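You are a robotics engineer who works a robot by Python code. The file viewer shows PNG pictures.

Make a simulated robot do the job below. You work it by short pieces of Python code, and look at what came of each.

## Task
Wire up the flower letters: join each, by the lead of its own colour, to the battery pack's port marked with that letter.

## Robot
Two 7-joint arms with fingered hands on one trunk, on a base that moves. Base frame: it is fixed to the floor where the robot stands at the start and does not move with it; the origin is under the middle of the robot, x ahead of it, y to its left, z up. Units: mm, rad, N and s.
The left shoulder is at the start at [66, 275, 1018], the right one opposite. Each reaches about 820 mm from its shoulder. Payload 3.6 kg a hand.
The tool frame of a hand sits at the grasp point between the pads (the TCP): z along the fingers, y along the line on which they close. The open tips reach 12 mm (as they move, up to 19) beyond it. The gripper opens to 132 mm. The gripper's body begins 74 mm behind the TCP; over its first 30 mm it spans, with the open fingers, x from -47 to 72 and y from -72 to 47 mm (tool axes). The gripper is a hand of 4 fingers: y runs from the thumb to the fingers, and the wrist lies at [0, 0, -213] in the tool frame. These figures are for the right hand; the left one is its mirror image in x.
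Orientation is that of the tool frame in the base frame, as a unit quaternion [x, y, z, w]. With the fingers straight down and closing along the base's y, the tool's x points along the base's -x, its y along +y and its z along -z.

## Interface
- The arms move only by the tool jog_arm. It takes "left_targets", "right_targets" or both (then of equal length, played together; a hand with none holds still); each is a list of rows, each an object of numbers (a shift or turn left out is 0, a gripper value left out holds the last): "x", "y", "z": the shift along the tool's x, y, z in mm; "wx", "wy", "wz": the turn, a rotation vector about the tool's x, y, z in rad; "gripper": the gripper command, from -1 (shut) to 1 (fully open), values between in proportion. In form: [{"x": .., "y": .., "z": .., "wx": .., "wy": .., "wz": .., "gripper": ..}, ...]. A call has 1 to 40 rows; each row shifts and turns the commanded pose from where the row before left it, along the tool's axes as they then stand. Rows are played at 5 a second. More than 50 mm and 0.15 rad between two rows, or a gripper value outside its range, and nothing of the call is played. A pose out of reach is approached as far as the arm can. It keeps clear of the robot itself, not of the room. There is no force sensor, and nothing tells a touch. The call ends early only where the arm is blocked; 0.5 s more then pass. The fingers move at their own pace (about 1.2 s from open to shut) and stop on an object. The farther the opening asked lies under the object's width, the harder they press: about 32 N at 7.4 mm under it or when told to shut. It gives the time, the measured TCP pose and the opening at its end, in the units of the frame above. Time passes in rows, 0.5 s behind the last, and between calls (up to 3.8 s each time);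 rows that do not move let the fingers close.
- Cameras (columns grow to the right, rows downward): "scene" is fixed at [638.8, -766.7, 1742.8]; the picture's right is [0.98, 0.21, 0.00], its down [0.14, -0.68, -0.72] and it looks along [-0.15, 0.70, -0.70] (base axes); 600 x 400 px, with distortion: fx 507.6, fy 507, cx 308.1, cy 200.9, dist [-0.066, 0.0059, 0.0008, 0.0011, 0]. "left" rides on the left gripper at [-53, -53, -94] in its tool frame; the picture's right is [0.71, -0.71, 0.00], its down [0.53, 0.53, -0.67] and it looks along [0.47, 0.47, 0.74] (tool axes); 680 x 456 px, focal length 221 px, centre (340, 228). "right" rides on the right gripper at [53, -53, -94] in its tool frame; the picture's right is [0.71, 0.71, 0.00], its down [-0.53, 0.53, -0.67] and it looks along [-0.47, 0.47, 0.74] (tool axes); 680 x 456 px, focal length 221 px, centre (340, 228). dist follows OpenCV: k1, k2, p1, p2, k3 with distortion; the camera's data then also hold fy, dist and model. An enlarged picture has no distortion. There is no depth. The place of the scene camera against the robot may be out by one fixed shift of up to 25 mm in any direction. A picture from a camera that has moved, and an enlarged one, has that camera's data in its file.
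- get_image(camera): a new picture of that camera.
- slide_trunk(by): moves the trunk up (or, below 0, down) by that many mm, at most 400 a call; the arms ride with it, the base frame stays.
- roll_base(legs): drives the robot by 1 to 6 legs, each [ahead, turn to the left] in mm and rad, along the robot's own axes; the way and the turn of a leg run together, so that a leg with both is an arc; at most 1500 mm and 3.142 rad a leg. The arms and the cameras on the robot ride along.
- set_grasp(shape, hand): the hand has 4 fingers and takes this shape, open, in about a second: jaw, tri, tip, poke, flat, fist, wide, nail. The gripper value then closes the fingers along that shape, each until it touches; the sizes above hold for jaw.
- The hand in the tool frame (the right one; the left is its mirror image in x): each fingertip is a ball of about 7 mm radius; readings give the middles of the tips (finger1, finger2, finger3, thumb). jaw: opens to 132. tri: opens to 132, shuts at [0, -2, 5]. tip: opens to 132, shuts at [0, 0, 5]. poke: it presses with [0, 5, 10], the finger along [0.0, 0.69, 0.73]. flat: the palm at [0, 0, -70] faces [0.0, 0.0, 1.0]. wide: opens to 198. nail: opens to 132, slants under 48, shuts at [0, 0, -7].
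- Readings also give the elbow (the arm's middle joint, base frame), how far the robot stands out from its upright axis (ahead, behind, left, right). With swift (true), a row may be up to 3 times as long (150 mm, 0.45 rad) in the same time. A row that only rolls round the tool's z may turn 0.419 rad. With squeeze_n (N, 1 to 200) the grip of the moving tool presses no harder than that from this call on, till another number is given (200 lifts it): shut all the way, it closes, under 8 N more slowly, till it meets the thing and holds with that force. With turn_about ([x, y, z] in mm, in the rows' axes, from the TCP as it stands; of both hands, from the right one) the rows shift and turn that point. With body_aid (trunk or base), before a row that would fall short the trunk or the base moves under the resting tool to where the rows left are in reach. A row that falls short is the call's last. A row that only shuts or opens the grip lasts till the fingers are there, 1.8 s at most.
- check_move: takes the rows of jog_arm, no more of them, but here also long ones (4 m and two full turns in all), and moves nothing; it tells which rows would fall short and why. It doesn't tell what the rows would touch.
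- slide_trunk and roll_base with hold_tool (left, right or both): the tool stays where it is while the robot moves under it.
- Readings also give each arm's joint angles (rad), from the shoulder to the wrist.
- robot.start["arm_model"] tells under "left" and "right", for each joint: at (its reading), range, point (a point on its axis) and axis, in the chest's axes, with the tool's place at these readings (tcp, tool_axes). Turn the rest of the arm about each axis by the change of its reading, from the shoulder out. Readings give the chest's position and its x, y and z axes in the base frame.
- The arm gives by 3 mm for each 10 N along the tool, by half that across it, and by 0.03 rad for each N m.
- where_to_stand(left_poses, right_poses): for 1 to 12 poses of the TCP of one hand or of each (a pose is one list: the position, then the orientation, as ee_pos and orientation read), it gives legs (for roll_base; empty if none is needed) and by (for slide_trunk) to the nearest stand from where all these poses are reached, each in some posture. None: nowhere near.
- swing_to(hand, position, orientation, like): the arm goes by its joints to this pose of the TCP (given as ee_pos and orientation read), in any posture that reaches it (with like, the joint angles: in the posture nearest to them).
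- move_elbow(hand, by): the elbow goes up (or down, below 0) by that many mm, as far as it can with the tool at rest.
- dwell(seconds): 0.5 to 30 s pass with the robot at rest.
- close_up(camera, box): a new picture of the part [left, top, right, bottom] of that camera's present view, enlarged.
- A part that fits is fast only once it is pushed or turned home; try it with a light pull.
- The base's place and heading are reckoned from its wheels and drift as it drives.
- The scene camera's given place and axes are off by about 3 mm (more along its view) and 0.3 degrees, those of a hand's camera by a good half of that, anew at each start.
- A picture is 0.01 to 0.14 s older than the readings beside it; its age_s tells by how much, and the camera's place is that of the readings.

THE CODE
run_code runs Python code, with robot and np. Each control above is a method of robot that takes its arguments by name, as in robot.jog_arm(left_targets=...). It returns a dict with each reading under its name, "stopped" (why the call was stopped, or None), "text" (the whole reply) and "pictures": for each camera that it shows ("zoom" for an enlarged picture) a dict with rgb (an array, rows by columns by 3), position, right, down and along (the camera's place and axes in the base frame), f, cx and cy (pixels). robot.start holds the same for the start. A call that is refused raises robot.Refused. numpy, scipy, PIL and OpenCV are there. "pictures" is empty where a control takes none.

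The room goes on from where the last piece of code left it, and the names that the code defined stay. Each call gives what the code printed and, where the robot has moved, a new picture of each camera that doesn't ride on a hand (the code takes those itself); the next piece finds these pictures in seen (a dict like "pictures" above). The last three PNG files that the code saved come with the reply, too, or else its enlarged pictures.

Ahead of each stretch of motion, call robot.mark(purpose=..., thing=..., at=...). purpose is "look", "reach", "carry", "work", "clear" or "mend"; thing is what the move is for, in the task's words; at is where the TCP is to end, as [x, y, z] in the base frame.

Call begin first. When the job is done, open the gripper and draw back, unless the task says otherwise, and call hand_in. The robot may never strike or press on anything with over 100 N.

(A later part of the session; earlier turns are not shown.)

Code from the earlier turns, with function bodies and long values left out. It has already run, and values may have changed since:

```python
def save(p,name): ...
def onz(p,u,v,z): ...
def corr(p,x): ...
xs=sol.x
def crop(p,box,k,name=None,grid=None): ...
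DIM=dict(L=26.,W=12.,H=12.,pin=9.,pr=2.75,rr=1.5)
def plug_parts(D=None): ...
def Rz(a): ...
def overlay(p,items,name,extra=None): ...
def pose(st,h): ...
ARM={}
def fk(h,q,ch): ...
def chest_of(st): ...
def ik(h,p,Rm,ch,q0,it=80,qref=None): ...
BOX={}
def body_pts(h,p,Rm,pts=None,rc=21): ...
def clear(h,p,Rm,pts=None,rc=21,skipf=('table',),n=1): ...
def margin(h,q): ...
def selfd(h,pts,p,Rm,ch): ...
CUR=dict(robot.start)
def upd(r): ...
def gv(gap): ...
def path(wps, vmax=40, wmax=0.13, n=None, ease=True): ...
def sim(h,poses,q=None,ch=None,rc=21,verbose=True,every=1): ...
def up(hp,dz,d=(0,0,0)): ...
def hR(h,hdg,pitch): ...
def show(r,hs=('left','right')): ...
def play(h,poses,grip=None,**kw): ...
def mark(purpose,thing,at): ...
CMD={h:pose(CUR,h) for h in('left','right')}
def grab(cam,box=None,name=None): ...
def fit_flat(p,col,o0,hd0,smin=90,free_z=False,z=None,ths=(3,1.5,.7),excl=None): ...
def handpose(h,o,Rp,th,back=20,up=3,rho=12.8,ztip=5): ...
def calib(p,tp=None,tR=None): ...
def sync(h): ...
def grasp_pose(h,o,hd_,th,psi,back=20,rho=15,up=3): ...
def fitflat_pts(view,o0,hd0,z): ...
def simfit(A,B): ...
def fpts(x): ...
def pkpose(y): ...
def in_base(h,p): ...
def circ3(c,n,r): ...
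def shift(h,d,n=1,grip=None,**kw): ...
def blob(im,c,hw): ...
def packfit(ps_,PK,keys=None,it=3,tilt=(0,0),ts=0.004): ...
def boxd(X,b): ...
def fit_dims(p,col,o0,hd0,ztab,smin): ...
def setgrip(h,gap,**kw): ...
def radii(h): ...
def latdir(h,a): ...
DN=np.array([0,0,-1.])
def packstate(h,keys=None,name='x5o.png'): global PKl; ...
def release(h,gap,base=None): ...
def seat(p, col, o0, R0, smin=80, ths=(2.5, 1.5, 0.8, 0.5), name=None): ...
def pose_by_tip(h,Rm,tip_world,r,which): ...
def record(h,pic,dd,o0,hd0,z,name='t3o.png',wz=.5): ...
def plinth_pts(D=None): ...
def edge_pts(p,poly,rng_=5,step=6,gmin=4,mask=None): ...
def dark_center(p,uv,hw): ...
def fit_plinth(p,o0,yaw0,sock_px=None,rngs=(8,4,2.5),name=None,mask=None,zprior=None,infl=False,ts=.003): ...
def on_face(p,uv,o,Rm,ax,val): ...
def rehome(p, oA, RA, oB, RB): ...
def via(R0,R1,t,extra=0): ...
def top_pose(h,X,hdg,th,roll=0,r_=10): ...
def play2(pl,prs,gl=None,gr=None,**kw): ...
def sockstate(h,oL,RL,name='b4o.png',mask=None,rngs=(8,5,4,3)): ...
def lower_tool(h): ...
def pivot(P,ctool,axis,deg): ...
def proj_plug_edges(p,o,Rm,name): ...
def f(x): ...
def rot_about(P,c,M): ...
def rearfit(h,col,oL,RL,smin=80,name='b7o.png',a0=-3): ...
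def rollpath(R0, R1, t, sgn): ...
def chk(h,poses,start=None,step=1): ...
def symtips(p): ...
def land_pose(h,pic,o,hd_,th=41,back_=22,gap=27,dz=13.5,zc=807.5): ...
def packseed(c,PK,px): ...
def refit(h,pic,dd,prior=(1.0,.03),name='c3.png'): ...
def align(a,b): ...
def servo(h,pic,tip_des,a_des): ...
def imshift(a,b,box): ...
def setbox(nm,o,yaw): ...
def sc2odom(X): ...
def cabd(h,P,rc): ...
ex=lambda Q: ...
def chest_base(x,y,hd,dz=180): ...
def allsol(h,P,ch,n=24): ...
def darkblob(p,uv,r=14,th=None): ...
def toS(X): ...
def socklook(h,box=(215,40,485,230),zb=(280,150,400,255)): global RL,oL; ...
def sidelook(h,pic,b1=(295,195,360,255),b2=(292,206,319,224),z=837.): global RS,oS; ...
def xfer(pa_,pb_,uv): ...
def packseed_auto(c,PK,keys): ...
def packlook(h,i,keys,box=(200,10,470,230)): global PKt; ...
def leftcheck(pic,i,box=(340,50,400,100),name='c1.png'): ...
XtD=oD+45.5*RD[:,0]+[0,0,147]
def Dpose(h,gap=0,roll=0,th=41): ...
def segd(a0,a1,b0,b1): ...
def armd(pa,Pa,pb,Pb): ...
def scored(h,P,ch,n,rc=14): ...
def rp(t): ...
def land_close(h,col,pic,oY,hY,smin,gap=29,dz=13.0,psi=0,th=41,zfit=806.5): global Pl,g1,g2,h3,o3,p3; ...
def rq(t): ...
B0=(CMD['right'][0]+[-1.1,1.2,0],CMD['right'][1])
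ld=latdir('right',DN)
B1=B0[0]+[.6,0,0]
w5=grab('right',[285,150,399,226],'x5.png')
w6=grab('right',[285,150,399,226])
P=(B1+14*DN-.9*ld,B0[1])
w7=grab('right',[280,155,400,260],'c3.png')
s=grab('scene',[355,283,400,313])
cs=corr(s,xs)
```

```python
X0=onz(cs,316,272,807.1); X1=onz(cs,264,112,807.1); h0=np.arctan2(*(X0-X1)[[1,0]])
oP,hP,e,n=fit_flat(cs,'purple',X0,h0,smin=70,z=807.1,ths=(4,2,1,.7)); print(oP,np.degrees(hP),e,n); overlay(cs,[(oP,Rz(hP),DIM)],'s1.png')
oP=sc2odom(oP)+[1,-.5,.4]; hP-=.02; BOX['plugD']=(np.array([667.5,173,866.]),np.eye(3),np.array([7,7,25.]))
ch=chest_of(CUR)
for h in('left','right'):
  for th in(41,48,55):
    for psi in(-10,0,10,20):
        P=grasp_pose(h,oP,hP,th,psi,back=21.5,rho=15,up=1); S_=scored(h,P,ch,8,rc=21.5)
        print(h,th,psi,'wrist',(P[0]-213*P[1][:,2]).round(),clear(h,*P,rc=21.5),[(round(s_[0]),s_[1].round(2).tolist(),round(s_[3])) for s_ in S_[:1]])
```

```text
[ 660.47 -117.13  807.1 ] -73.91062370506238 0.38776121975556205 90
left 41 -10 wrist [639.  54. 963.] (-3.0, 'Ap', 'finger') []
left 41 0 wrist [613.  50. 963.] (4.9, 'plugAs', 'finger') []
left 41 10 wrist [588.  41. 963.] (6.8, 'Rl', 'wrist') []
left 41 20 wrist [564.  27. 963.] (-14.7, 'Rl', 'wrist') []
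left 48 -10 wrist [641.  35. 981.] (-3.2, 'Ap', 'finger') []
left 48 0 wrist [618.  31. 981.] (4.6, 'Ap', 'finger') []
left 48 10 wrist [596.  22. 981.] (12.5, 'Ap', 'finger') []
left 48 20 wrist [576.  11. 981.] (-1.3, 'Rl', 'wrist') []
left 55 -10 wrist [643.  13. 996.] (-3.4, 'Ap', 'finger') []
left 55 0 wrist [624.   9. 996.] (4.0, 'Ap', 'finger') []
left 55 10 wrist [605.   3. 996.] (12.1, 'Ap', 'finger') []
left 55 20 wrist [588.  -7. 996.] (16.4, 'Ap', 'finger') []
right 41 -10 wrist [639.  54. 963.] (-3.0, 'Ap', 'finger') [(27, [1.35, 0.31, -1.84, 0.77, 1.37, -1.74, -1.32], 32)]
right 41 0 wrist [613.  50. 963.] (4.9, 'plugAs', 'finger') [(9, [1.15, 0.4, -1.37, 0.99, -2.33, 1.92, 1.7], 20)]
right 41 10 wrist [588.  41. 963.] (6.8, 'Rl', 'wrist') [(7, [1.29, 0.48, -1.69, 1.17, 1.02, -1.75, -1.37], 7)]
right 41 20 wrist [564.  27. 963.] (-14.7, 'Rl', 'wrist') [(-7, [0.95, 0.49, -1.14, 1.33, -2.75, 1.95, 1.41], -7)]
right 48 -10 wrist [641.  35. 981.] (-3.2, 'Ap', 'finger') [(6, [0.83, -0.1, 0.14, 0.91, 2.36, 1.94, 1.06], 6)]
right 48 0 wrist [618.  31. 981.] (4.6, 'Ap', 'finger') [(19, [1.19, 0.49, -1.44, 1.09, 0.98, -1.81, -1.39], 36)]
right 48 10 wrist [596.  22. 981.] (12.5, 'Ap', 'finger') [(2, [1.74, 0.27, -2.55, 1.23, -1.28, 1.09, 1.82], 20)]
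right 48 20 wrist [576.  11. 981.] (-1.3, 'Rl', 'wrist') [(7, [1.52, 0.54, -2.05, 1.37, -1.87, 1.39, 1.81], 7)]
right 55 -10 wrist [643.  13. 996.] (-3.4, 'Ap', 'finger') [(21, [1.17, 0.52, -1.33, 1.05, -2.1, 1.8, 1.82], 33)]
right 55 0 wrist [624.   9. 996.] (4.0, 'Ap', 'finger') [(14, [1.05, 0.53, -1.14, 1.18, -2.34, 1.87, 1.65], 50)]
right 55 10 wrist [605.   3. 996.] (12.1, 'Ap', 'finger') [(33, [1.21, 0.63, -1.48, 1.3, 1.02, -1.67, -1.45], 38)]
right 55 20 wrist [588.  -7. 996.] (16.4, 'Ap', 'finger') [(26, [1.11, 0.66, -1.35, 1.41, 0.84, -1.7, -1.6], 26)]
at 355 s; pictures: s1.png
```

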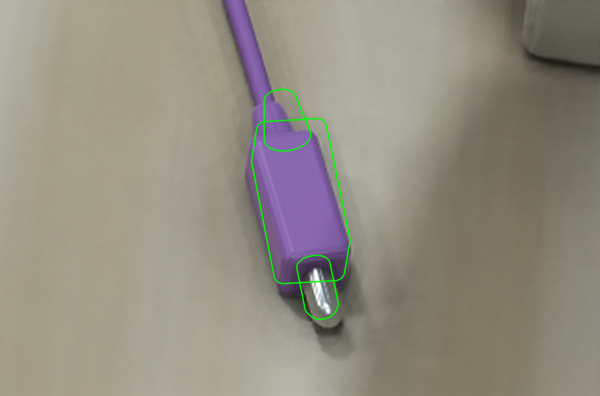

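```python
dd={'body':[(285,133),(308,131),(322,152),(335,200),(349,252),(349,275),(281,292),(262,235),(246,178),(248,150)],'pin':[(330,329),(343,308),(308,310)],'cone':[(253,112),(278,104)]}
oP,hP,e=fitflat_pts((cs,dd),X0+[0,-3,0],np.radians(-66),807.1); print(oP,np.degrees(hP),e); overlay(cs,[(oP,Rz(hP),DIM)],'s1.png')
oP=oP+[-2.2,-2.8,.4]; hP-=.025
for b in [(144,30,19.6),(144,22,10),(135,15,5),(120,10,0),(160,25,12)]:
    ch=chest_base(*b); print('base',b)
    for th,psi in((41,0),(45,0),(45,5),(50,5)):
        P=grasp_pose('left',oP,hP,th,psi,back=21.5,rho=15,up=1); S_=scored('left',P,ch,12,rc=21.5)
        print('   pick',th,psi,clear('left',*P,rc=21.5),[(round(s_[0]),s_[1].round(2).tolist(),s_[2][3].round().tolist(),round(s_[3])) for s_ in S_[:1]],'clear range',[round(min(s_[3] for s_ in S_)),round(max(s_[3] for s_ in S_))] if S_ else None)
    S_=scored('left',Dpose('left',10,0,45),ch,10); print('   sockD',[(round(s_[0]),s_[1].round(2).tolist(),s_[2][3].round().tolist()) for s_ in S_[:1]])
    for hd_,th in((55,45),(60,55)):
        S_=scored('right',top_pose('right',XtD,hd_,th),ch,8); print('   topD',hd_,th,[(round(s_[0]),s_[1].round(2).tolist(),s_[2][3].round().tolist()) for s_ in S_[:1]])
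```

```text
[ 661.33 -119.57  807.1 ] -69.58307566435336 0.19405552445451432
base (144, 30, 19.6)
   pick 41 0 (6.7, 'plugAs', 'finger') [] clear range None
   pick 45 0 (8.9, 'Ap', 'finger') [] clear range None
   pick 45 5 (12.9, 'Ap', 'finger') [] clear range None
   pick 50 5 (12.6, 'Ap', 'finger') [] clear range None
   sockD [(29, [1.0, 0.98, -1.39, 1.9, 0.42, -0.8, -2.72], [227.0, 576.0, 1104.0])]
   topD 55 45 [(45, [1.53, 0.05, -1.21, 0.95, -2.22, 0.92, -0.06], [523.0, -24.0, 1158.0])]
   topD 60 55 [(34, [1.61, -0.07, -1.14, 0.63, -1.93, 1.0, -0.44], [496.0, 8.0, 1176.0])]
base (144, 22, 10)
   pick 41 0 (6.7, 'plugAs', 'finger') [(-10, [1.67, -0.24, -2.49, 0.75, 1.03, 0.39, -2.68], [423.0, 179.0, 1146.0], -10)] clear range [-41, -10]
   pick 45 0 (8.9, 'Ap', 'finger') [(-1, [1.7, -0.29, -2.57, 0.7, 0.91, 0.42, -2.47], [417.0, 166.0, 1149.0], -1)] clear range [-42, -1]
   pick 45 5 (12.9, 'Ap', 'finger') [(-3, [1.75, -0.3, -2.57, 0.78, 1.09, 0.33, -2.56], [417.0, 161.0, 1160.0], -3)] clear range [-35, -3]
   pick 50 5 (12.6, 'Ap', 'finger') [(7, [1.71, -0.28, -2.44, 0.7, -2.75, -0.33, 1.16], [417.0, 165.0, 1153.0], 7)] clear range [-32, 7]
   sockD [(43, [1.32, 1.19, -1.94, 2.06, 0.12, -0.75, -2.1], [302.0, 570.0, 1195.0])]
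   topD 55 45 []
   topD 60 55 []
base (135, 15, 5)
   pick 41 0 (6.7, 'plugAs', 'finger') [(-5, [1.62, -0.04, -2.26, 0.92, 0.83, 0.25, -2.73], [451.0, 202.0, 1152.0], -5)] clear range [-50, -5]
   pick 45 0 (8.9, 'Ap', 'finger') [(5, [1.68, -0.1, -2.37, 0.88, 0.77, 0.28, -2.53], [445.0, 183.0, 1163.0], 5)] clear range [-44, 5]
   pick 45 5 (12.9, 'Ap', 'finger') [(1, [1.76, -0.16, -2.51, 0.94, -1.84, -0.27, 0.31], [438.0, 162.0, 1178.0], 1)] clear range [-54, 1]
   pick 50 5 (12.6, 'Ap', 'finger') [(6, [1.55, -0.01, -1.97, 0.89, -0.93, 0.29, -1.15], [451.0, 210.0, 1139.0], 6)] clear range [-39, 11]
   sockD [(43, [0.05, 0.35, 0.02, 2.07, 0.36, -1.29, 2.4], [164.0, 409.0, 887.0])]
   topD 55 45 []
   topD 60 55 []
base (120, 10, 0)
   pick 41 0 (6.7, 'plugAs', 'finger') [(-1, [1.6, 0.1, -2.22, 1.01, 0.91, 0.2, -2.86], [465.0, 209.0, 1158.0], -1)] clear range [-51, -1]
   pick 45 0 (8.9, 'Ap', 'finger') [(10, [1.69, 0.01, -2.41, 0.98, 1.03, 0.27, -2.76], [457.0, 177.0, 1176.0], 10)] clear range [-46, 10]
   pick 45 5 (12.9, 'Ap', 'finger') [(3, [1.59, 0.11, -2.12, 1.04, -0.28, 0.07, -1.68], [465.0, 212.0, 1158.0], 3)] clear range [-45, 3]
   pick 50 5 (12.6, 'Ap', 'finger') [(13, [1.69, 0.01, -2.31, 0.98, 0.23, 0.16, -1.97], [457.0, 177.0, 1178.0], 13)] clear range [-46, 13]
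   sockD [(39, [0.53, 1.39, -1.06, 2.12, 0.28, -0.8, -2.56], [249.0, 585.0, 1127.0])]
   topD 55 45 []
   topD 60 55 []
base (160, 25, 12)
   pick 41 0 (6.7, 'plugAs', 'finger') [(-8, [1.69, -0.26, -2.42, 0.79, 1.0, 0.35, -2.71], [431.0, 186.0, 1149.0], -8)] clear range [-47, -8]
   pick 45 0 (8.9, 'Ap', 'finger') [(-34, [1.05, -0.21, -0.93, 0.75, 1.16, -0.79, 1.73], [395.0, 226.0, 1022.0], -34)] clear range [-41, -34]
   pick 45 5 (12.9, 'Ap', 'finger') [(-2, [1.73, -0.27, -2.39, 0.83, 0.81, 0.24, -2.45], [430.0, 179.0, 1159.0], -2)] clear range [-50, -2]
   pick 50 5 (12.6, 'Ap', 'finger') [(0, [1.79, -0.36, -2.57, 0.75, 0.75, 0.34, -2.19], [418.0, 154.0, 1163.0], 8)] clear range [-37, 8]
   sockD [(43, [1.28, 1.18, -1.88, 2.09, 0.14, -0.77, -2.16], [299.0, 578.0, 1185.0])]
   topD 55 45 [(10, [1.61, -0.21, -1.17, 0.66, 1.02, -0.84, 2.9], [477.0, -13.0, 1163.0])]
   topD 60 55 []
at 355 s; pictures: s1.png
```

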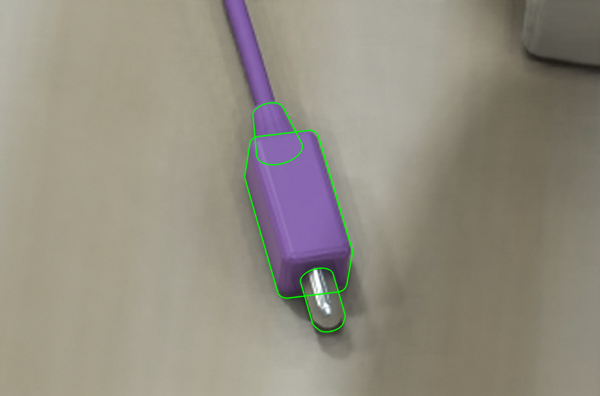

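```python
s=grab('scene',[60,230,330,400]); cs=corr(s,xs)
px=[(128,342),(447,300),(425,158),(143,200)]
for z in(150,200,250,300):
    Q=np.array([onz(cs,u,v,z) for u,v in px]); print(z,Q[:,:2].round().tolist(),'centre',Q[:,:2].mean(0).round())
print('leg',onz(cs,447,292,760),onz(cs,497,300,760))
def opt_ik(h,P,ch,q0,rc=14,iters=14):
    q,e=ik(h,*P,ch,q0.copy())
    if e>2e-3: return None
    def sc(q):
        pts=fk(h,q,ch)[2]; X,rad,k=body_pts(h,*P,pts,rc); mm=k>=4; c=min((boxd(X[mm],bb)-rad[mm]).min() for bb in BOX.values()); return min(margin(h,q)*100,c*1.5,selfd(h,pts,*P,ch)*.5),pts,c
    b=(*sc(q),q); out=[b]
    for sg in(1,-1):
        qq=q.copy()
        for i in range(iters):
            pp,RR_,pts,axs=fk(h,qq,ch); J=np.r_[np.cross(axs,pp-pts).T/300,axs.T]; n=np.linalg.svd(J)[2][-1]; n*=np.sign(n[2])*sg
            qq,e=ik(h,*P,ch,np.clip(qq+.15*n,ARM[h]['rg'][:,0],ARM[h]['rg'][:,1]),20)
            if e>2e-3: break
            out.append((*sc(qq),qq.copy()))
    return max(out,key=lambda t:t[0]),sum(o[0]>12 for o in out)
qR0=np.array([1.7,.1,-2.1,1.3,1.2,-1.4,-1.4]); qL0=np.array([1.7,.4,-1.6,1.1,1.3,-.6,-2.5])
def arc_end(L,turn,x=64.3,y=2.1,hd=19.6):
    t=np.radians(turn); c=L*np.sinc(t/2/np.pi); return x+c*np.cos(np.radians(hd)+t/2),y+c*np.sin(np.radians(hd)+t/2),hd+turn
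PR=Dpose('right',8,0,45)
for turn in(22,27,32):
  for L in(90,125,160):
    b=arc_end(L,turn); ch=chest_base(*b); R_=opt_ik('right',PR,ch,qR0); bl=None
    for hdl,th in((-10,48),(-20,55),(0,45)):
        PL=top_pose('left',XtD,hdl,th); L_=opt_ik('left',PL,ch,qL0,iters=5)
        if L_ and R_:
            ad=armd(R_[0][1],PR,L_[0][1],PL); s_=min(L_[0][0],ad-100)
            if bl is None or s_>bl[0]: bl=(round(s_),hdl,th,round(ad),L_[0][3].round(2).tolist())
    print(turn,L,np.round(b),'R',(round(R_[0][0]),R_[1],R_[0][3].round(2).tolist(),R_[0][1][3].round().tolist()) if R_ else None,'L',bl)
```

```text
150 [[-145.0, -151.0], [308.0, 16.0], [197.0, 263.0], [-240.0, 83.0]] centre [30. 53.]
200 [[-120.0, -171.0], [318.0, -9.0], [211.0, 231.0], [-212.0, 56.0]] centre [50. 27.]
250 [[-95.0, -190.0], [329.0, -34.0], [225.0, 198.0], [-184.0, 29.0]] centre [69.  1.]
300 [[-70.0, -210.0], [339.0, -58.0], [239.0, 165.0], [-156.0, 2.0]] centre [ 88. -25.]
leg [ 433.84 -279.62  760.  ] [ 483.05 -277.54  760.  ]
22 90 [141.  48.  42.] R (35, np.int64(10), [1.59, -0.05, -1.94, 0.91, 1.2, -1.41, -1.7], [487.0, 151.0, 1149.0]) L (33, -20, 55, 169, [1.97, 0.16, -2.24, 0.87, -0.18, 0.58, -1.42])
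22 125 [171.  65.  42.] R (37, np.int64(11), [1.62, -0.03, -1.93, 1.08, 1.2, -1.47, -1.57], [521.0, 169.0, 1160.0]) L (25, -20, 55, 162, [2.09, 0.21, -2.32, 1.15, -0.03, 0.42, -1.47])
22 160 [201.  83.  42.] R (40, np.int64(13), [1.58, -0.01, -1.85, 1.21, 1.11, -1.58, -1.49], [558.0, 182.0, 1153.0]) L (18, -20, 55, 150, [2.2, 0.23, -2.38, 1.36, 0.21, 0.3, -1.64])
27 90 [139.  51.  47.] R (45, np.int64(11), [1.65, 0.07, -2.05, 1.1, 1.3, -1.38, -1.56], [505.0, 175.0, 1176.0]) L (39, -20, 55, 160, [1.89, -0.01, -2.15, 0.57, -0.26, 0.75, -1.43])
27 125 [168.  70.  47.] R (48, np.int64(12), [1.68, 0.08, -2.04, 1.24, 1.29, -1.42, -1.44], [533.0, 195.0, 1185.0]) L (32, -20, 55, 150, [2.05, 0.09, -2.25, 0.95, -0.1, 0.53, -1.44])
27 160 [197.  89.  47.] R (47, np.int64(12), [1.7, 0.07, -2.02, 1.36, 1.3, -1.47, -1.33], [558.0, 216.0, 1191.0]) L (22, -20, 55, 136, [2.18, 0.11, -2.34, 1.2, 0.17, 0.39, -1.6])
32 90 [137.  54.  52.] R (49, np.int64(11), [1.66, 0.2, -2.07, 1.26, 1.29, -1.39, -1.45], [524.0, 195.0, 1190.0]) L None
32 125 [165.  74.  52.] R (50, np.int64(12), [1.69, 0.19, -2.06, 1.39, 1.29, -1.43, -1.34], [550.0, 216.0, 1197.0]) L (34, -20, 55, 137, [1.99, -0.06, -2.19, 0.7, -0.16, 0.67, -1.44])
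32 160 [193.  94.  52.] R (52, 12, [1.7, 0.18, -2.05, 1.49, 1.3, -1.48, -1.23], [573.0, 239.0, 1201.0]) L (23, -20, 55, 123, [2.14, -0.0, -2.29, 1.02, 0.08, 0.49, -1.54])
at 355 s; pictures: 753_zoom.png
```

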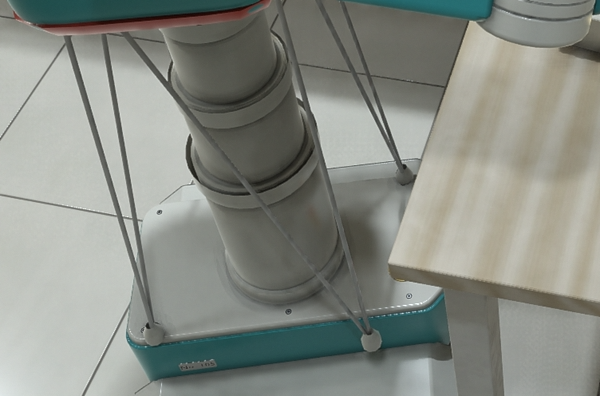

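```python
C0=CMD['right']; zt=C0[1][:,2]; camr=calib(w7)['right']
ret=[(C0[0]-d*zt+.8*camr,C0[1]) for d in(6,20,45,68)]
Pk=grasp_pose('right',oP,hP,45,5,back=21.5,rho=15.2,up=1); Hv=up(Pk,22); print(Pk[0],np.degrees(hP))
W=[ret[-1],(np.array([650,60,915.]),via(C0[1],Hv[1],.25)),(np.array([645,-20,900.]),via(C0[1],Hv[1],.55)),(np.array([648,-85,872.]),via(C0[1],Hv[1],.87)),Hv]
pr=path(W); print(len(pr)); sim('right',ret+pr+[Pk],rc=22,every=2); r=chk('right',ret+pr+[Pk])
```

```text
[ 655.07 -108.63  822.78] -71.0154701521804
15
0 [663.81 158.87 859.64] err 0.000 mar 0.89 self 225 elb [ 509. -209. 1143.] (-3.8, 'pack', 'finger') [1.38, 0.57, -1.67, 1.14, 1.95, -0.41, -1.2]
2 [658.28 133.41 888.66] err 0.000 mar 0.84 self 238 elb [ 514. -239. 1175.] (13.2, 'plugD', 'finger') [1.44, 0.69, -1.72, 1.31, 1.92, -0.38, -1.11]
4 [654.37 111.72 907.93] err 0.000 mar 0.81 self 244 elb [ 514. -255. 1200.] (29.4, 'Al', 'finger') [1.51, 0.76, -1.76, 1.41, 1.9, -0.42, -1.07]
6 [651.55  80.   914.05] err 0.000 mar 0.74 self 241 elb [ 513. -250. 1229.] (27.9, 'Al', 'finger') [1.6, 0.78, -1.82, 1.43, 1.89, -0.61, -1.08]
8 [648.51  41.08 913.66] err 0.000 mar 0.67 self 235 elb [ 510. -242. 1250.] (28.1, 'Al', 'finger') [1.69, 0.77, -1.9, 1.44, 1.86, -0.79, -1.12]
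10 [645.53  -1.05 905.07] err 0.000 mar 0.58 self 228 elb [ 508. -231. 1261.] (29.1, 'Al', 'finger') [1.74, 0.74, -1.98, 1.45, 1.82, -0.94, -1.15]
12 [645.2  -37.59 894.77] err 0.000 mar 0.50 self 220 elb [ 506. -210. 1263.] (28.6, 'Al', 'finger') [1.77, 0.67, -2.07, 1.44, 1.77, -1.08, -1.18]
14 [646.62 -68.14 882.17] err 0.000 mar 0.41 self 213 elb [ 504. -184. 1254.] (24.6, 'Ap', 'finger') [1.77, 0.58, -2.16, 1.4, 1.72, -1.2, -1.21]
16 [650.74 -97.09 860.19] err 0.000 mar 0.31 self 206 elb [ 500. -155. 1228.] (14.3, 'Ap', 'finger') [1.72, 0.46, -2.25, 1.33, 1.65, -1.29, -1.25]
18 [ 655.07 -108.63  844.78] err 0.000 mar 0.27 self 204 elb [ 498. -143. 1208.] (12.7, 'Ap', 'finger') [1.67, 0.4, -2.3, 1.26, 1.63, -1.33, -1.28]
19 [ 655.07 -108.63  822.78] err 0.000 mar 0.26 self 203 elb [ 496. -139. 1188.] (12.7, 'Ap', 'finger') [1.62, 0.37, -2.31, 1.2, 1.61, -1.31, -1.28]
every row is in reach
right fingertips at the last pose, as now bent (base frame): [[648.0, -127.0, 830.0], [639.0, -110.0, 810.0], [665.0, -97.0, 810.0], [675.0, -117.0, 831.0]]
at 355 s; pictures: scene
```

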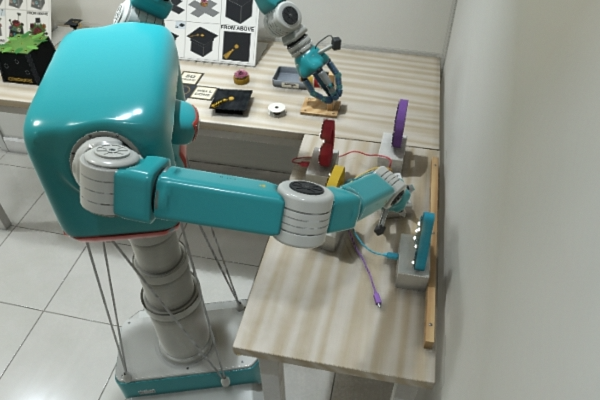

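```python
play('right',ret,[None,gv(30),None,None],squeeze_n=19)
g4=grab('right',None,'c2.png'); s=grab('scene',[300,170,450,320],'s1.png'); pL=grab('left',[300,0,640,228],'c1.png')
```

```text
4 rows; off [-0.73 -2.69  3.93] rot mrad [-0.03 -0.93 -2.29]
stopped: None t 356.1
right [654.3, 115.7, 909.7] [-0.265, 0.895, 0.313, 0.173] gap 29.4 
  tips [[22.1, 0.2, 4.7], [0.8, 21.3, 6.3], [-20.9, -0.3, 4.6], [-0.1, -21.8, 5.2]] 
  q [1.492, 0.77, -1.751, 1.417, 1.909, -0.372, -1.063] elbow [514.4, -256.9, 1198.5]
chest [70.2, 2.2, 1177.1] [0.9412, 0.3373, -0.0205] [64.3, 2.1, 0.342]
at 356 s; pictures: scene, c2.png, s1.png, c1.png
```

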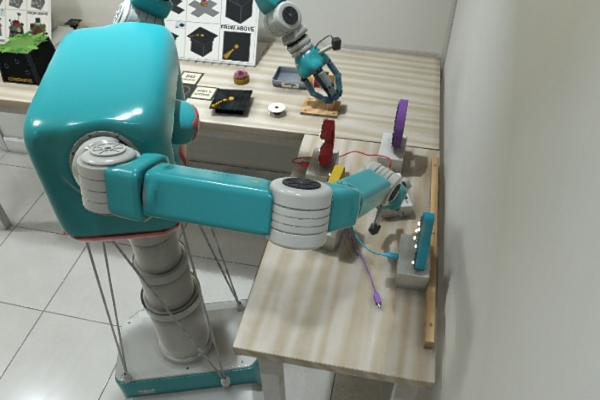

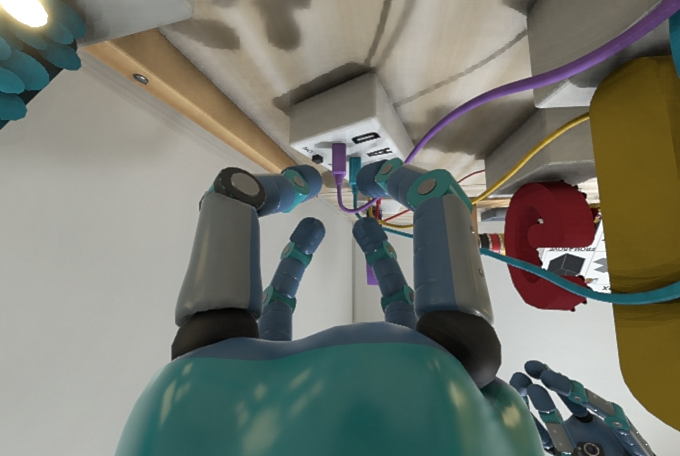

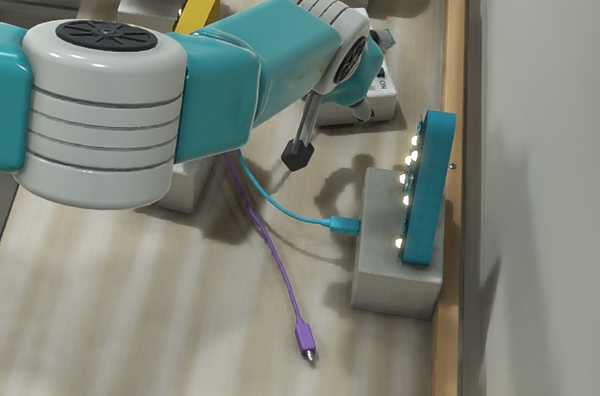

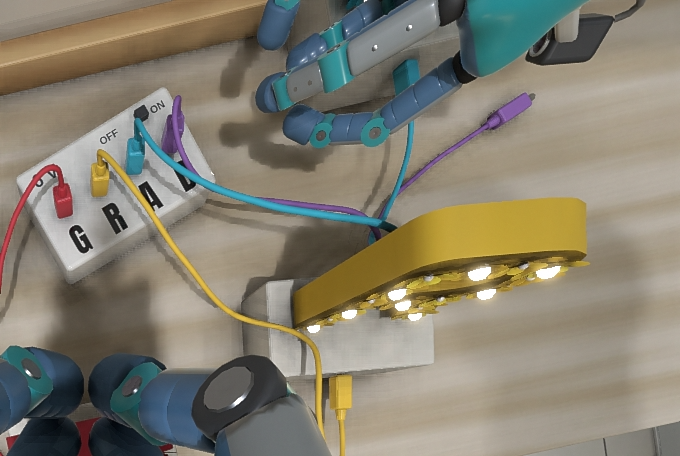

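```python
mark('reach','free plug of the purple lead',Pk[0])
play('right',pr)
g4=grab('right',None,'c2.png'); p2=grab('right',[280,165,400,270]); c=calib(p2)
oY,hY,e,n=fit_flat(c,'purple',oP,hP,smin=80,z=806.5,ths=(5,3,1.5,.7)); print(oY,np.degrees(hY),e,n)
overlay(c,[(oY,Rz(hY),DIM)],'c3.png'); print(clear('right',*pose(CUR,'right'),fk('right',np.array(CUR['right_joint angles']),chest_of(CUR))[2],rc=22,n=3))
```

```text
15 rows; off [ 0.23 -0.37  3.22] rot mrad [-3.71  0.07  4.37]
stopped: None t 359.4
right [655.3, -109.0, 848.0] [-0.525, 0.76, -0.378, -0.07] gap 29.4 
  tips [[22.1, 0.2, 4.7], [0.8, 21.3, 6.3], [-20.9, -0.3, 4.6], [-0.1, -21.8, 5.2]] 
  q [1.632, 0.454, -2.194, 1.279, 1.529, -1.407, -1.274] elbow [501.1, -158.2, 1203.2]
chest [69.3, 2.8, 1177.9] [0.9412, 0.3373, -0.0205] [64.3, 2.1, 0.342]
[ 658.78 -120.49  806.5 ] -69.24486799957907 0.1781009631493574 180
[(12.7, 'Ap', 'finger'), (15.0, 'Rl', 'wrist'), (26.2, 'plugAs', 'finger')]
at 359 s; pictures: scene, c2.png, c3.png
```

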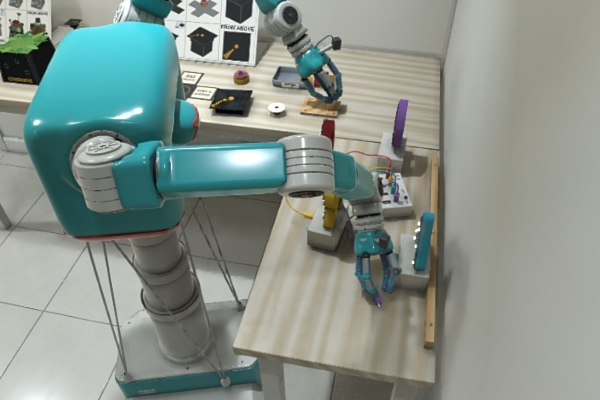

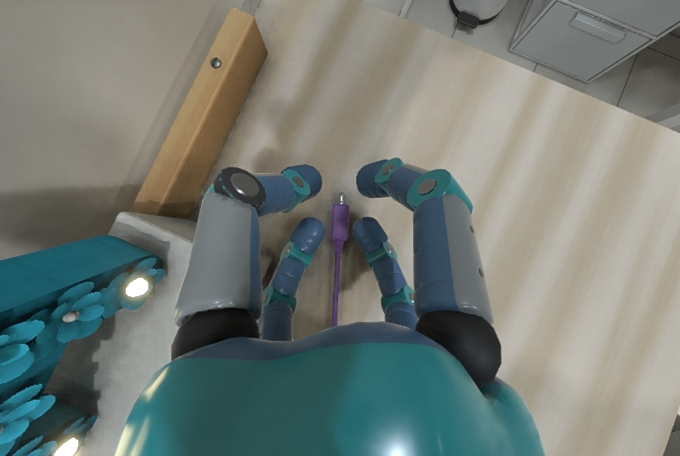

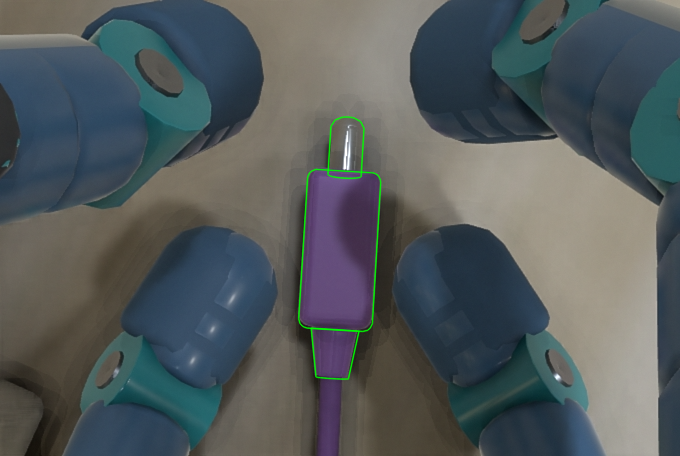

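```python
Rm=hR('right',np.degrees(hY)+1.5,44); r_=21.5; lm=Rm@np.array([-r_/2,r_/2,5]); p_=oY-22.2*Rz(hY)[:,0]-lm+(CMD['right'][0]-p2['tp']); Pl=(np.r_[p_[:2],819.0],Rm); print(Pl[0],clear('right',*Pl,rc=21.5,n=2))
play('right',[up(Pl,17),up(Pl,10),up(Pl,4),Pl],gv(29))
p3=grab('right',[280,155,400,260]); c=calib(p3)
o3,h3,e,n=fit_flat(c,'purple',oY,hY,smin=80,z=806.5,ths=(4,2,1,.7)); print(o3,np.degrees(h3),e,n)
TP=(np.array([p3['tp']+p3['tR']@t for t in p3['tips']])-o3)@Rz(h3); print('tips in plug frame',TP)
overlay(c,[(o3,Rz(h3),DIM)],'c1.png')
if min(radii('right'))>18.5 and -24.3<TP[1:3,0].mean()<-20.5 and abs(TP[1:3,1].mean())<2.5 and TP[1:3,2].mean()<3.5:
    play('right',[CMD['right']],gv(5),squeeze_n=19); print(radii('right'))
    g2=grab('right',[280,155,400,260],'c2.png'); g1=crop(g2,(250,70,430,430),3,'c3.png')
```

```text
[ 653.32 -105.8   819.  ] [(8.0, 'plugAs', 'finger'), (13.1, 'Ap', 'finger')]
4 rows; off [-0.22 -0.4   2.8 ] rot mrad [-2.22  3.3  -0.68]
stopped: None t 360.6
right [653.1, -106.2, 821.8] [-0.51, 0.766, -0.383, -0.079] gap 29.0 
  tips [[20.4, -0.7, 4.5], [-1.4, 20.5, 5.0], [-20.9, -0.3, 4.6], [-0.1, -21.8, 5.2]] 
  q [1.559, 0.389, -2.192, 1.162, 1.531, -1.421, -1.278] elbow [497.8, -146.8, 1178.6]
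chest [69.0, 2.5, 1177.9] [0.9412, 0.3373, -0.0202] [64.3, 2.1, 0.342]
[ 658.45 -120.19  806.5 ] -69.7661782385723 0.12861326301891643 220
tips in plug frame [[ -0.91 -13.6   22.97]
 [-21.65 -13.98   0.73]
 [-22.29  14.51   1.56]
 [ -1.13  15.82  22.68]]
1 rows; off [-0.22 -0.5   2.4 ] rot mrad [-1.55  6.62 -0.07]
stopped: None t 365.8
right [653.1, -106.3, 821.4] [-0.511, 0.766, -0.382, -0.08] gap 18.1 
  tips [[2.7, -0.7, -1.5], [-0.1, 12.5, 4.1], [-13.0, -1.1, 4.3], [0.2, -7.0, 1.6]] 
  q [1.559, 0.389, -2.192, 1.162, 1.531, -1.419, -1.278] elbow [497.8, -146.8, 1178.6]
chest [69.3, 2.5, 1177.9] [0.9412, 0.3372, -0.0204] [64.3, 2.1, 0.342]
[2.8, 12.5, 13.0, 7.0]
at 366 s; pictures: scene, c1.png, c2.png, c3.png
```

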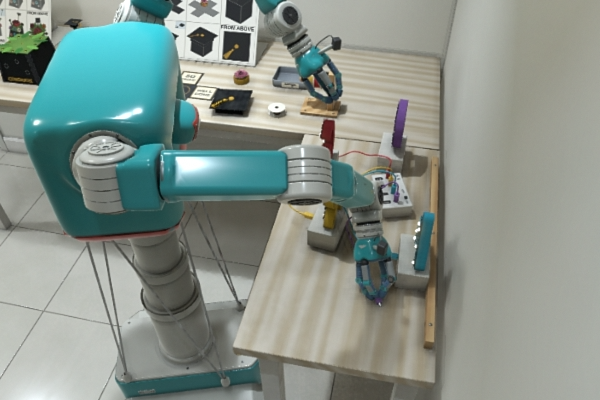

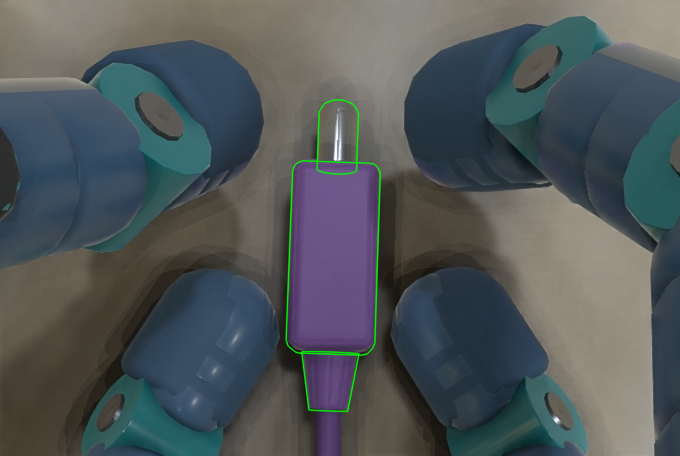

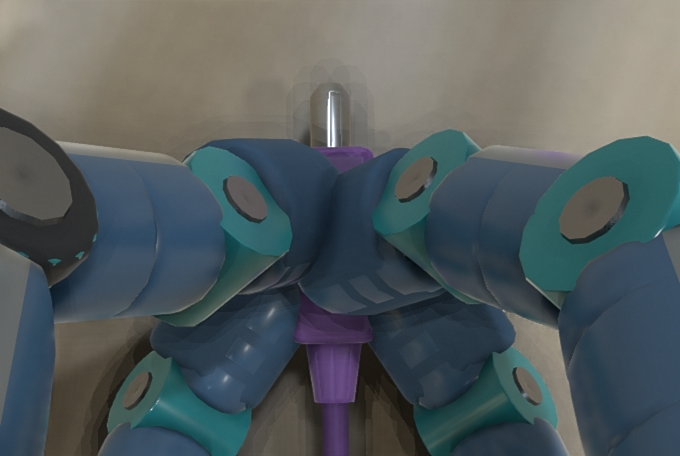

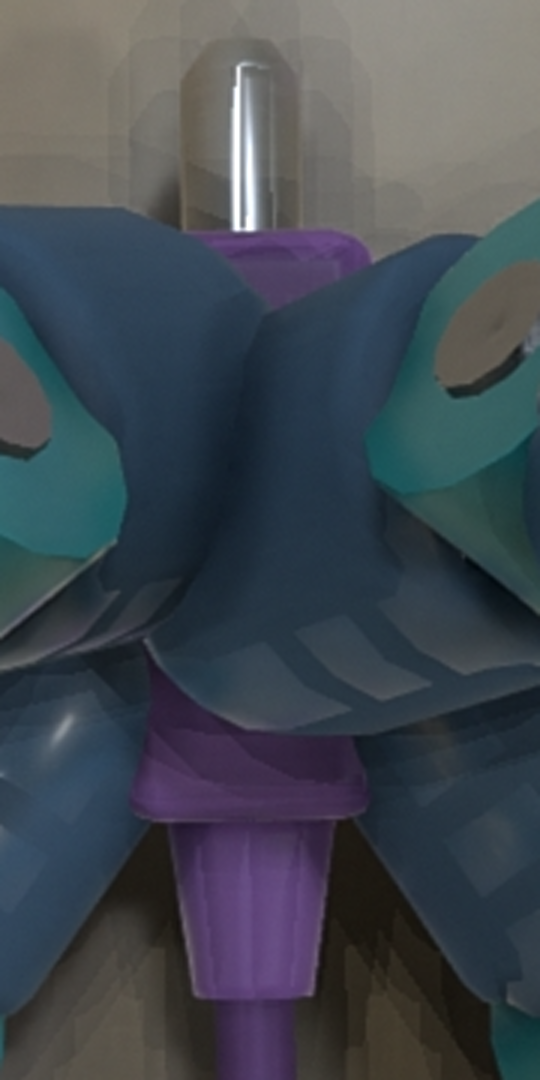

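```python
import inspect
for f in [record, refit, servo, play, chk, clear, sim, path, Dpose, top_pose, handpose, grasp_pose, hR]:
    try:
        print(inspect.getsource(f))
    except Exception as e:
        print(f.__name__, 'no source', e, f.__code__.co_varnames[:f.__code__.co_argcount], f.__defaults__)
show() if 'show' in globals() else None
```

```text
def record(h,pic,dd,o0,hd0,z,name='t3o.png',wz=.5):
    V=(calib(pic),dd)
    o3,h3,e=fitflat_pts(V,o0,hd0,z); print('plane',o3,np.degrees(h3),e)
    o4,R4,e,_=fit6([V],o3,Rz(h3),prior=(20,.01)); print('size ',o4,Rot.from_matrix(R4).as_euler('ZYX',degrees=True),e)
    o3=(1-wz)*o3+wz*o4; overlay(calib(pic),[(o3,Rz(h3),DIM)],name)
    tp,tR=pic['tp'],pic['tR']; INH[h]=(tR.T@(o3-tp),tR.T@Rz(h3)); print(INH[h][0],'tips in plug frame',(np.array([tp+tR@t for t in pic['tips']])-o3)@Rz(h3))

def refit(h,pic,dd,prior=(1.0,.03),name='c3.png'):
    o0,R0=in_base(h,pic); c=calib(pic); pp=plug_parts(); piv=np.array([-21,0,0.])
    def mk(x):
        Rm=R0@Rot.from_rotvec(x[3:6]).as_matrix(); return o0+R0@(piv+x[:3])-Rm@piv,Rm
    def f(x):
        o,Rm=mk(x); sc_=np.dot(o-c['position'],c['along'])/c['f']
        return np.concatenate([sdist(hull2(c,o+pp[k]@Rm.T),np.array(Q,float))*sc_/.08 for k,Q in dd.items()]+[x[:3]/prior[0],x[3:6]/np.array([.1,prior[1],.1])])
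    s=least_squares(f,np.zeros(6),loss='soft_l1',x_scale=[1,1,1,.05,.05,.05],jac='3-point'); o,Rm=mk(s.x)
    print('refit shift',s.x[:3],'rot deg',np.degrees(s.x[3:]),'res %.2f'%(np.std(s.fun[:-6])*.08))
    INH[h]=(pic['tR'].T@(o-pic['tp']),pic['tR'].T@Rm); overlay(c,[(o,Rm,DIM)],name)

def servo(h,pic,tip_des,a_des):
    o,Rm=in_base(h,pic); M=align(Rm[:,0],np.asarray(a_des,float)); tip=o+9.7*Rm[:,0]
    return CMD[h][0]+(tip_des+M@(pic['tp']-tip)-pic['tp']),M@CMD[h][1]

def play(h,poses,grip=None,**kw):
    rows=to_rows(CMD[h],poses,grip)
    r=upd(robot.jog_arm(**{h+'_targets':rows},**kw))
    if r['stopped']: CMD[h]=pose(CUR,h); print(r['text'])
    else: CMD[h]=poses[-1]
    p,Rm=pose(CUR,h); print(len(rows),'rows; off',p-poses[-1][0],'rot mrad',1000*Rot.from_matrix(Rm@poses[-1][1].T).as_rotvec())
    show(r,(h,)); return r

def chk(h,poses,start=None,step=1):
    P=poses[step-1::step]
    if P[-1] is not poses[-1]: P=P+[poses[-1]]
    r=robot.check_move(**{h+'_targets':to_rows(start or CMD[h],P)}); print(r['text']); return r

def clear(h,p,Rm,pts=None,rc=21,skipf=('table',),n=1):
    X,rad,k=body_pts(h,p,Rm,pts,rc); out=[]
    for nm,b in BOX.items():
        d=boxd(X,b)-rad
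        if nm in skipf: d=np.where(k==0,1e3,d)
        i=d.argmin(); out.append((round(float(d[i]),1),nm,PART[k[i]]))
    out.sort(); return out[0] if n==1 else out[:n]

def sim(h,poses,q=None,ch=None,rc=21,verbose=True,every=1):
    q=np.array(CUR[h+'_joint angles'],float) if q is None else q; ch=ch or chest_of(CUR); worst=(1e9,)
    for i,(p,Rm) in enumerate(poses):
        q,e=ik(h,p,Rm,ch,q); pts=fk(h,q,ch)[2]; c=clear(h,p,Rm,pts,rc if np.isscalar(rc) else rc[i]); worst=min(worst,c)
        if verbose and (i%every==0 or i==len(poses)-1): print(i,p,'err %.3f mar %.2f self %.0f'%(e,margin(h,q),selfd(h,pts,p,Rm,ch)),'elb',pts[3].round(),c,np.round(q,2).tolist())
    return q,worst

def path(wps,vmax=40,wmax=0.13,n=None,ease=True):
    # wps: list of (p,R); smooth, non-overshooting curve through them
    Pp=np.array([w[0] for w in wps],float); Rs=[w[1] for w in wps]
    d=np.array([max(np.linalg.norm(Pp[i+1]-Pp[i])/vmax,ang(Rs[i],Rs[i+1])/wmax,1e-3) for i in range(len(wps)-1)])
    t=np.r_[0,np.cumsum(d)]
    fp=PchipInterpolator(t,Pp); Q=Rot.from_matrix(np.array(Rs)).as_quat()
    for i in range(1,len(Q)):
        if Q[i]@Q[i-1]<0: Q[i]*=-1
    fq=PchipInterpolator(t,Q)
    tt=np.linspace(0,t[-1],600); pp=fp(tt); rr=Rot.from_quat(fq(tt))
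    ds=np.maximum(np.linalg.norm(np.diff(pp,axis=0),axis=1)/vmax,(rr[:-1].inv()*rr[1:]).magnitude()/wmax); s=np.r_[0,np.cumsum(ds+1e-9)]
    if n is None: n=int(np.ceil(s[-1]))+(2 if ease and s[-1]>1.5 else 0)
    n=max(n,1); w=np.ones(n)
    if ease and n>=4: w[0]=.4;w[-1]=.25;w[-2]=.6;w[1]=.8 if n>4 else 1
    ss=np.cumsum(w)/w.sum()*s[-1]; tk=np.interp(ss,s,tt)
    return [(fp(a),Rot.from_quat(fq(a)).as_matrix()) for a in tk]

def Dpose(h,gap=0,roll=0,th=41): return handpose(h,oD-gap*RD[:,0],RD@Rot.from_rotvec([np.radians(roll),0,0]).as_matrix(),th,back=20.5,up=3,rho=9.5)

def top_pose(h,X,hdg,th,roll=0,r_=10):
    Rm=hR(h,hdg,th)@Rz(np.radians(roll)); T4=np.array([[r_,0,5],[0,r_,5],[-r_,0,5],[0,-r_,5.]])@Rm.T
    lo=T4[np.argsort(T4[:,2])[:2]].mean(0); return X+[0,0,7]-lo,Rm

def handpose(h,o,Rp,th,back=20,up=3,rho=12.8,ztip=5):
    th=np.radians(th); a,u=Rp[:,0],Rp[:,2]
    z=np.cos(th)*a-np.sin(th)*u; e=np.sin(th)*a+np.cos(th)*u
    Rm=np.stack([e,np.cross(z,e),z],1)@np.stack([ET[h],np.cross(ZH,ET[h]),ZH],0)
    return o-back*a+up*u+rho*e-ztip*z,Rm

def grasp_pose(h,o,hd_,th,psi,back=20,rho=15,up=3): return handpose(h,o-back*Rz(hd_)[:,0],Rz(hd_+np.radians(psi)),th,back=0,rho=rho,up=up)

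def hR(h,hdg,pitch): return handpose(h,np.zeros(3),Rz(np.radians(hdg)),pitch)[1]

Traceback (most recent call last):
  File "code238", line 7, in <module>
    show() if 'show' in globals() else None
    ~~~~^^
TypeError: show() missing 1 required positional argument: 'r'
at 366 s; pictures: none, as the robot has not moved
```

```python
dd={'pin':[(180,95),(182,160),(184,228),(300,95),(301,160),(302,225),(241,38)],'body':[(200,232),(260,231),(335,230),(369,262)],'cone':[(170,835),(182,915),(194,990),(335,835),(326,915),(316,990),(203,998),(305,998)]}
print(plug_parts().keys())
record('right',g1,dd,o3+2*Rz(h3)[:,0],h3,806.5,name='c3.png',wz=1.)
print(radii('right'))
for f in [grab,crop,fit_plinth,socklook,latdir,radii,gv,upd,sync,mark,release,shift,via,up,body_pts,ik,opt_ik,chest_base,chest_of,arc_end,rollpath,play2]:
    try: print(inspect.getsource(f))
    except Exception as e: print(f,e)
for k,v in BOX.items(): print(k,v)
```

```text
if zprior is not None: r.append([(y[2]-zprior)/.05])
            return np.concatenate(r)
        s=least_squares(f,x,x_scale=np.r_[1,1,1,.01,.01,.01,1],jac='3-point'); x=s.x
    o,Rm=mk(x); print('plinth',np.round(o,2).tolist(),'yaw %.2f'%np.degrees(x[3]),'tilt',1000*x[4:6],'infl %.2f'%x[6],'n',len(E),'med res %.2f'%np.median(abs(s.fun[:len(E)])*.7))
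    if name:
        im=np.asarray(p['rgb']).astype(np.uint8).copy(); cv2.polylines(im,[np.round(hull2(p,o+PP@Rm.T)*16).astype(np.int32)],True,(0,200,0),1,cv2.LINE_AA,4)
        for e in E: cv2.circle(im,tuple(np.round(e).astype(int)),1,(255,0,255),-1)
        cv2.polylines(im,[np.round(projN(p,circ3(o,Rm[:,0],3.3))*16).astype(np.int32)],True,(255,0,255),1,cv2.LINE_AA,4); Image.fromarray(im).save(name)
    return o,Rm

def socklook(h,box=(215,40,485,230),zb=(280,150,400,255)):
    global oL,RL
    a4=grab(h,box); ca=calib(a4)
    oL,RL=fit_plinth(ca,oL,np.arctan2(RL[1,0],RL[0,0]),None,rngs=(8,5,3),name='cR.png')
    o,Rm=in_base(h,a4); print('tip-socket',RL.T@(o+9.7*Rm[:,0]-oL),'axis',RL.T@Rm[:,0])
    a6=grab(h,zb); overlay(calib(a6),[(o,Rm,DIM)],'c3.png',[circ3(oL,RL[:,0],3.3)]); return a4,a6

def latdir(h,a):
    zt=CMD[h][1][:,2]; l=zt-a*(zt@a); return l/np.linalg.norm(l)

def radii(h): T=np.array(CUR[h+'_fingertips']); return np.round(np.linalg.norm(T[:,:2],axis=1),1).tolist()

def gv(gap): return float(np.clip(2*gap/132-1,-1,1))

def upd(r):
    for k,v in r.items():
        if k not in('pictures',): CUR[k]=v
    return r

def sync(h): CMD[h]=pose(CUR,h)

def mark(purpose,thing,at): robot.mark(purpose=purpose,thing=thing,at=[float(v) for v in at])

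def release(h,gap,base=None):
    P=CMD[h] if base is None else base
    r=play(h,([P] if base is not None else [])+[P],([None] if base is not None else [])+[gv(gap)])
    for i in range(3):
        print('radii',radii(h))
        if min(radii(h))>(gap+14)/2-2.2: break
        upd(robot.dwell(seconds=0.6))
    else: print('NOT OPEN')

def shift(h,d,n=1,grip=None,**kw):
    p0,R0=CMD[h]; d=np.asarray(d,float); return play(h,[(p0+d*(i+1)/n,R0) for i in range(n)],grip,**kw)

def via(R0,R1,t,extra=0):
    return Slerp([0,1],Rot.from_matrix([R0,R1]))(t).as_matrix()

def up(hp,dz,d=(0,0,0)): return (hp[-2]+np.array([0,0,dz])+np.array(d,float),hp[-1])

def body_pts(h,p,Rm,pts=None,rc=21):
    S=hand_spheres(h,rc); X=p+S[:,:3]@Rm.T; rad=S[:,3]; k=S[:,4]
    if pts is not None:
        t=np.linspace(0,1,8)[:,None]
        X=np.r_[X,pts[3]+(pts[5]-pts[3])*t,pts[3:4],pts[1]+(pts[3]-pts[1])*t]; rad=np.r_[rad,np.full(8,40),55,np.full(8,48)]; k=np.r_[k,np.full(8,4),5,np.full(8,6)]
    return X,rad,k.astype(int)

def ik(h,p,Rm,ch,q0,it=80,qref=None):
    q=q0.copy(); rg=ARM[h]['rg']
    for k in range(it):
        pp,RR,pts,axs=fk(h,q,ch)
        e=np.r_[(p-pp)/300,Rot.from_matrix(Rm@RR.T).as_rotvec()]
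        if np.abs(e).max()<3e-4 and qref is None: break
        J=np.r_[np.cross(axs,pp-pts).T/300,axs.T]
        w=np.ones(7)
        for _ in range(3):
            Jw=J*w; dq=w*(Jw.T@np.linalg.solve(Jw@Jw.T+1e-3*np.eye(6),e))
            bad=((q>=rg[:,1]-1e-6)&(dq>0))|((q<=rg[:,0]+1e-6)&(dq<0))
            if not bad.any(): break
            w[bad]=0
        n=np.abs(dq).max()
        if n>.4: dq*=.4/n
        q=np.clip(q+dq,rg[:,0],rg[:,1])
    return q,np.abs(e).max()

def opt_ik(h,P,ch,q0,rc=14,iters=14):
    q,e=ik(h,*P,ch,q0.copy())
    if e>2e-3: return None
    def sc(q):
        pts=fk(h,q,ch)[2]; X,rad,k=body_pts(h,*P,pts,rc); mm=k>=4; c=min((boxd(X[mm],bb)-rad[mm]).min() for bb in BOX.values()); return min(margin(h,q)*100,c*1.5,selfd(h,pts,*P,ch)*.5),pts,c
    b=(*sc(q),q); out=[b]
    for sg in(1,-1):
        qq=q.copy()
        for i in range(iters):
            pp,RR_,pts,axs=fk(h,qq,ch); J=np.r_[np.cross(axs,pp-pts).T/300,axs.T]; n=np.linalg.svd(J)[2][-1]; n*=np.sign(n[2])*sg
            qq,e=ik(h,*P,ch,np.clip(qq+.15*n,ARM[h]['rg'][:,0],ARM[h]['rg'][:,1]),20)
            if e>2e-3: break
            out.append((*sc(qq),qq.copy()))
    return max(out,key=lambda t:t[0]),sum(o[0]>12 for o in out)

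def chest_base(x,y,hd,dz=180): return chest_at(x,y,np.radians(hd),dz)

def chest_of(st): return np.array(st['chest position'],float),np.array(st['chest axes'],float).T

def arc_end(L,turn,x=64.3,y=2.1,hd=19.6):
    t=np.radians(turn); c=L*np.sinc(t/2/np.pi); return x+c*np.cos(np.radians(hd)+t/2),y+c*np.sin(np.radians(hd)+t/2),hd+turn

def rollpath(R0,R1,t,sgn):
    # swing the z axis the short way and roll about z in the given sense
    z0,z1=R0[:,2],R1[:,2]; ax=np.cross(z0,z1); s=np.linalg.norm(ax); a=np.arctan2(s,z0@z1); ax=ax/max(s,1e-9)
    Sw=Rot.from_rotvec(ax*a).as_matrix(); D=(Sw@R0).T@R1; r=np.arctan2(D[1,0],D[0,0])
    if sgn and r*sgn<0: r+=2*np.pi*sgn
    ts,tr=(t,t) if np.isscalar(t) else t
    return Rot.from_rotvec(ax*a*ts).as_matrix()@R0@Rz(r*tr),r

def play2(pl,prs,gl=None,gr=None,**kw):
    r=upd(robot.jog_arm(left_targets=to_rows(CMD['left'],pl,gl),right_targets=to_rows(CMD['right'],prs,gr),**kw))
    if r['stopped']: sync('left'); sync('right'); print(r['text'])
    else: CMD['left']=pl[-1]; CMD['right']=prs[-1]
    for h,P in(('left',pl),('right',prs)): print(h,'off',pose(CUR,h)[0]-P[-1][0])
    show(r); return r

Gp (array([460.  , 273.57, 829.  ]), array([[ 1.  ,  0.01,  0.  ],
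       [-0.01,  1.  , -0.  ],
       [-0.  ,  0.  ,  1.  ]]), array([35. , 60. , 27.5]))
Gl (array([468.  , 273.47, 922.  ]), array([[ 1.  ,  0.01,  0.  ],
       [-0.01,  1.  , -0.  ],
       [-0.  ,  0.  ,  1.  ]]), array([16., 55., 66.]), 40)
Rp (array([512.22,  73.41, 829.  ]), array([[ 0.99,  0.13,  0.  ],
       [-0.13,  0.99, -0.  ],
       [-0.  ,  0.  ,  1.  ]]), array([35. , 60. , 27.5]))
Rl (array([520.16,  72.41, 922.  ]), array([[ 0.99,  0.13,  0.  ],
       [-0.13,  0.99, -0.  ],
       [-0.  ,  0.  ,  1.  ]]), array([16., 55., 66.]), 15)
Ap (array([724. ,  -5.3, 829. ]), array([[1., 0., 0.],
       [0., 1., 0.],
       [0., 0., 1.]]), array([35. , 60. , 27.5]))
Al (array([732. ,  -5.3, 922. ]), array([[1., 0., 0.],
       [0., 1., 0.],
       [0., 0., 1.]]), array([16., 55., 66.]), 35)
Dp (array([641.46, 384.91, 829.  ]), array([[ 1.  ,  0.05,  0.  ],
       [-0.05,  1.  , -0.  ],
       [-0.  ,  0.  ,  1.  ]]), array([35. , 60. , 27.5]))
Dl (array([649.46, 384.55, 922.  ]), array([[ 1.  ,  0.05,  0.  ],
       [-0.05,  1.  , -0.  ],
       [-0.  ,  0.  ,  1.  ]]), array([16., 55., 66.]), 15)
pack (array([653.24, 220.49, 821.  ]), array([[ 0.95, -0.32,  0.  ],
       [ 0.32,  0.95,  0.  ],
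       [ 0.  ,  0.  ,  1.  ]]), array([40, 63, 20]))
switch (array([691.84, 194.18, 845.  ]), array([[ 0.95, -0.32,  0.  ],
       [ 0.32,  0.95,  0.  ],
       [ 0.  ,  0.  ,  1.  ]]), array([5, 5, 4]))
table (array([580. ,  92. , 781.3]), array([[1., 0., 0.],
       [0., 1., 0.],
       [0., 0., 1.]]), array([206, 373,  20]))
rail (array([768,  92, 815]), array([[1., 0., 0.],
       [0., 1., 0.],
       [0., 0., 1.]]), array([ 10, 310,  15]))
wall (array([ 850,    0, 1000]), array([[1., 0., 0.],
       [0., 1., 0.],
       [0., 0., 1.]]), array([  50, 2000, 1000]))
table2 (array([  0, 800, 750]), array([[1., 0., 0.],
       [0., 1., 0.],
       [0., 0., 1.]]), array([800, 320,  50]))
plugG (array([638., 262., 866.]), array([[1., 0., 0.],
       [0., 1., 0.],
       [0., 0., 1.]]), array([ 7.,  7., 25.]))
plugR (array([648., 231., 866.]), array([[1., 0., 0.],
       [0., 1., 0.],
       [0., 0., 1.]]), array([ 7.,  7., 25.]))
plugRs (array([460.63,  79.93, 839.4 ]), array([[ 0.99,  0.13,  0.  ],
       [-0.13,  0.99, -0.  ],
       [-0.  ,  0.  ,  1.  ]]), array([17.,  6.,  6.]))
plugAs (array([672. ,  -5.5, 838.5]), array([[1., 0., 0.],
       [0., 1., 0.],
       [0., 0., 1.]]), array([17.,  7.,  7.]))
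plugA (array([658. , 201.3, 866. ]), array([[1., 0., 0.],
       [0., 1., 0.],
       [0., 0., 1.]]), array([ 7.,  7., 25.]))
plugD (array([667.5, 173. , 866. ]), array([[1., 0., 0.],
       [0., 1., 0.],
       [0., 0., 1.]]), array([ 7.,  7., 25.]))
at 366 s; pictures: c3.png
```

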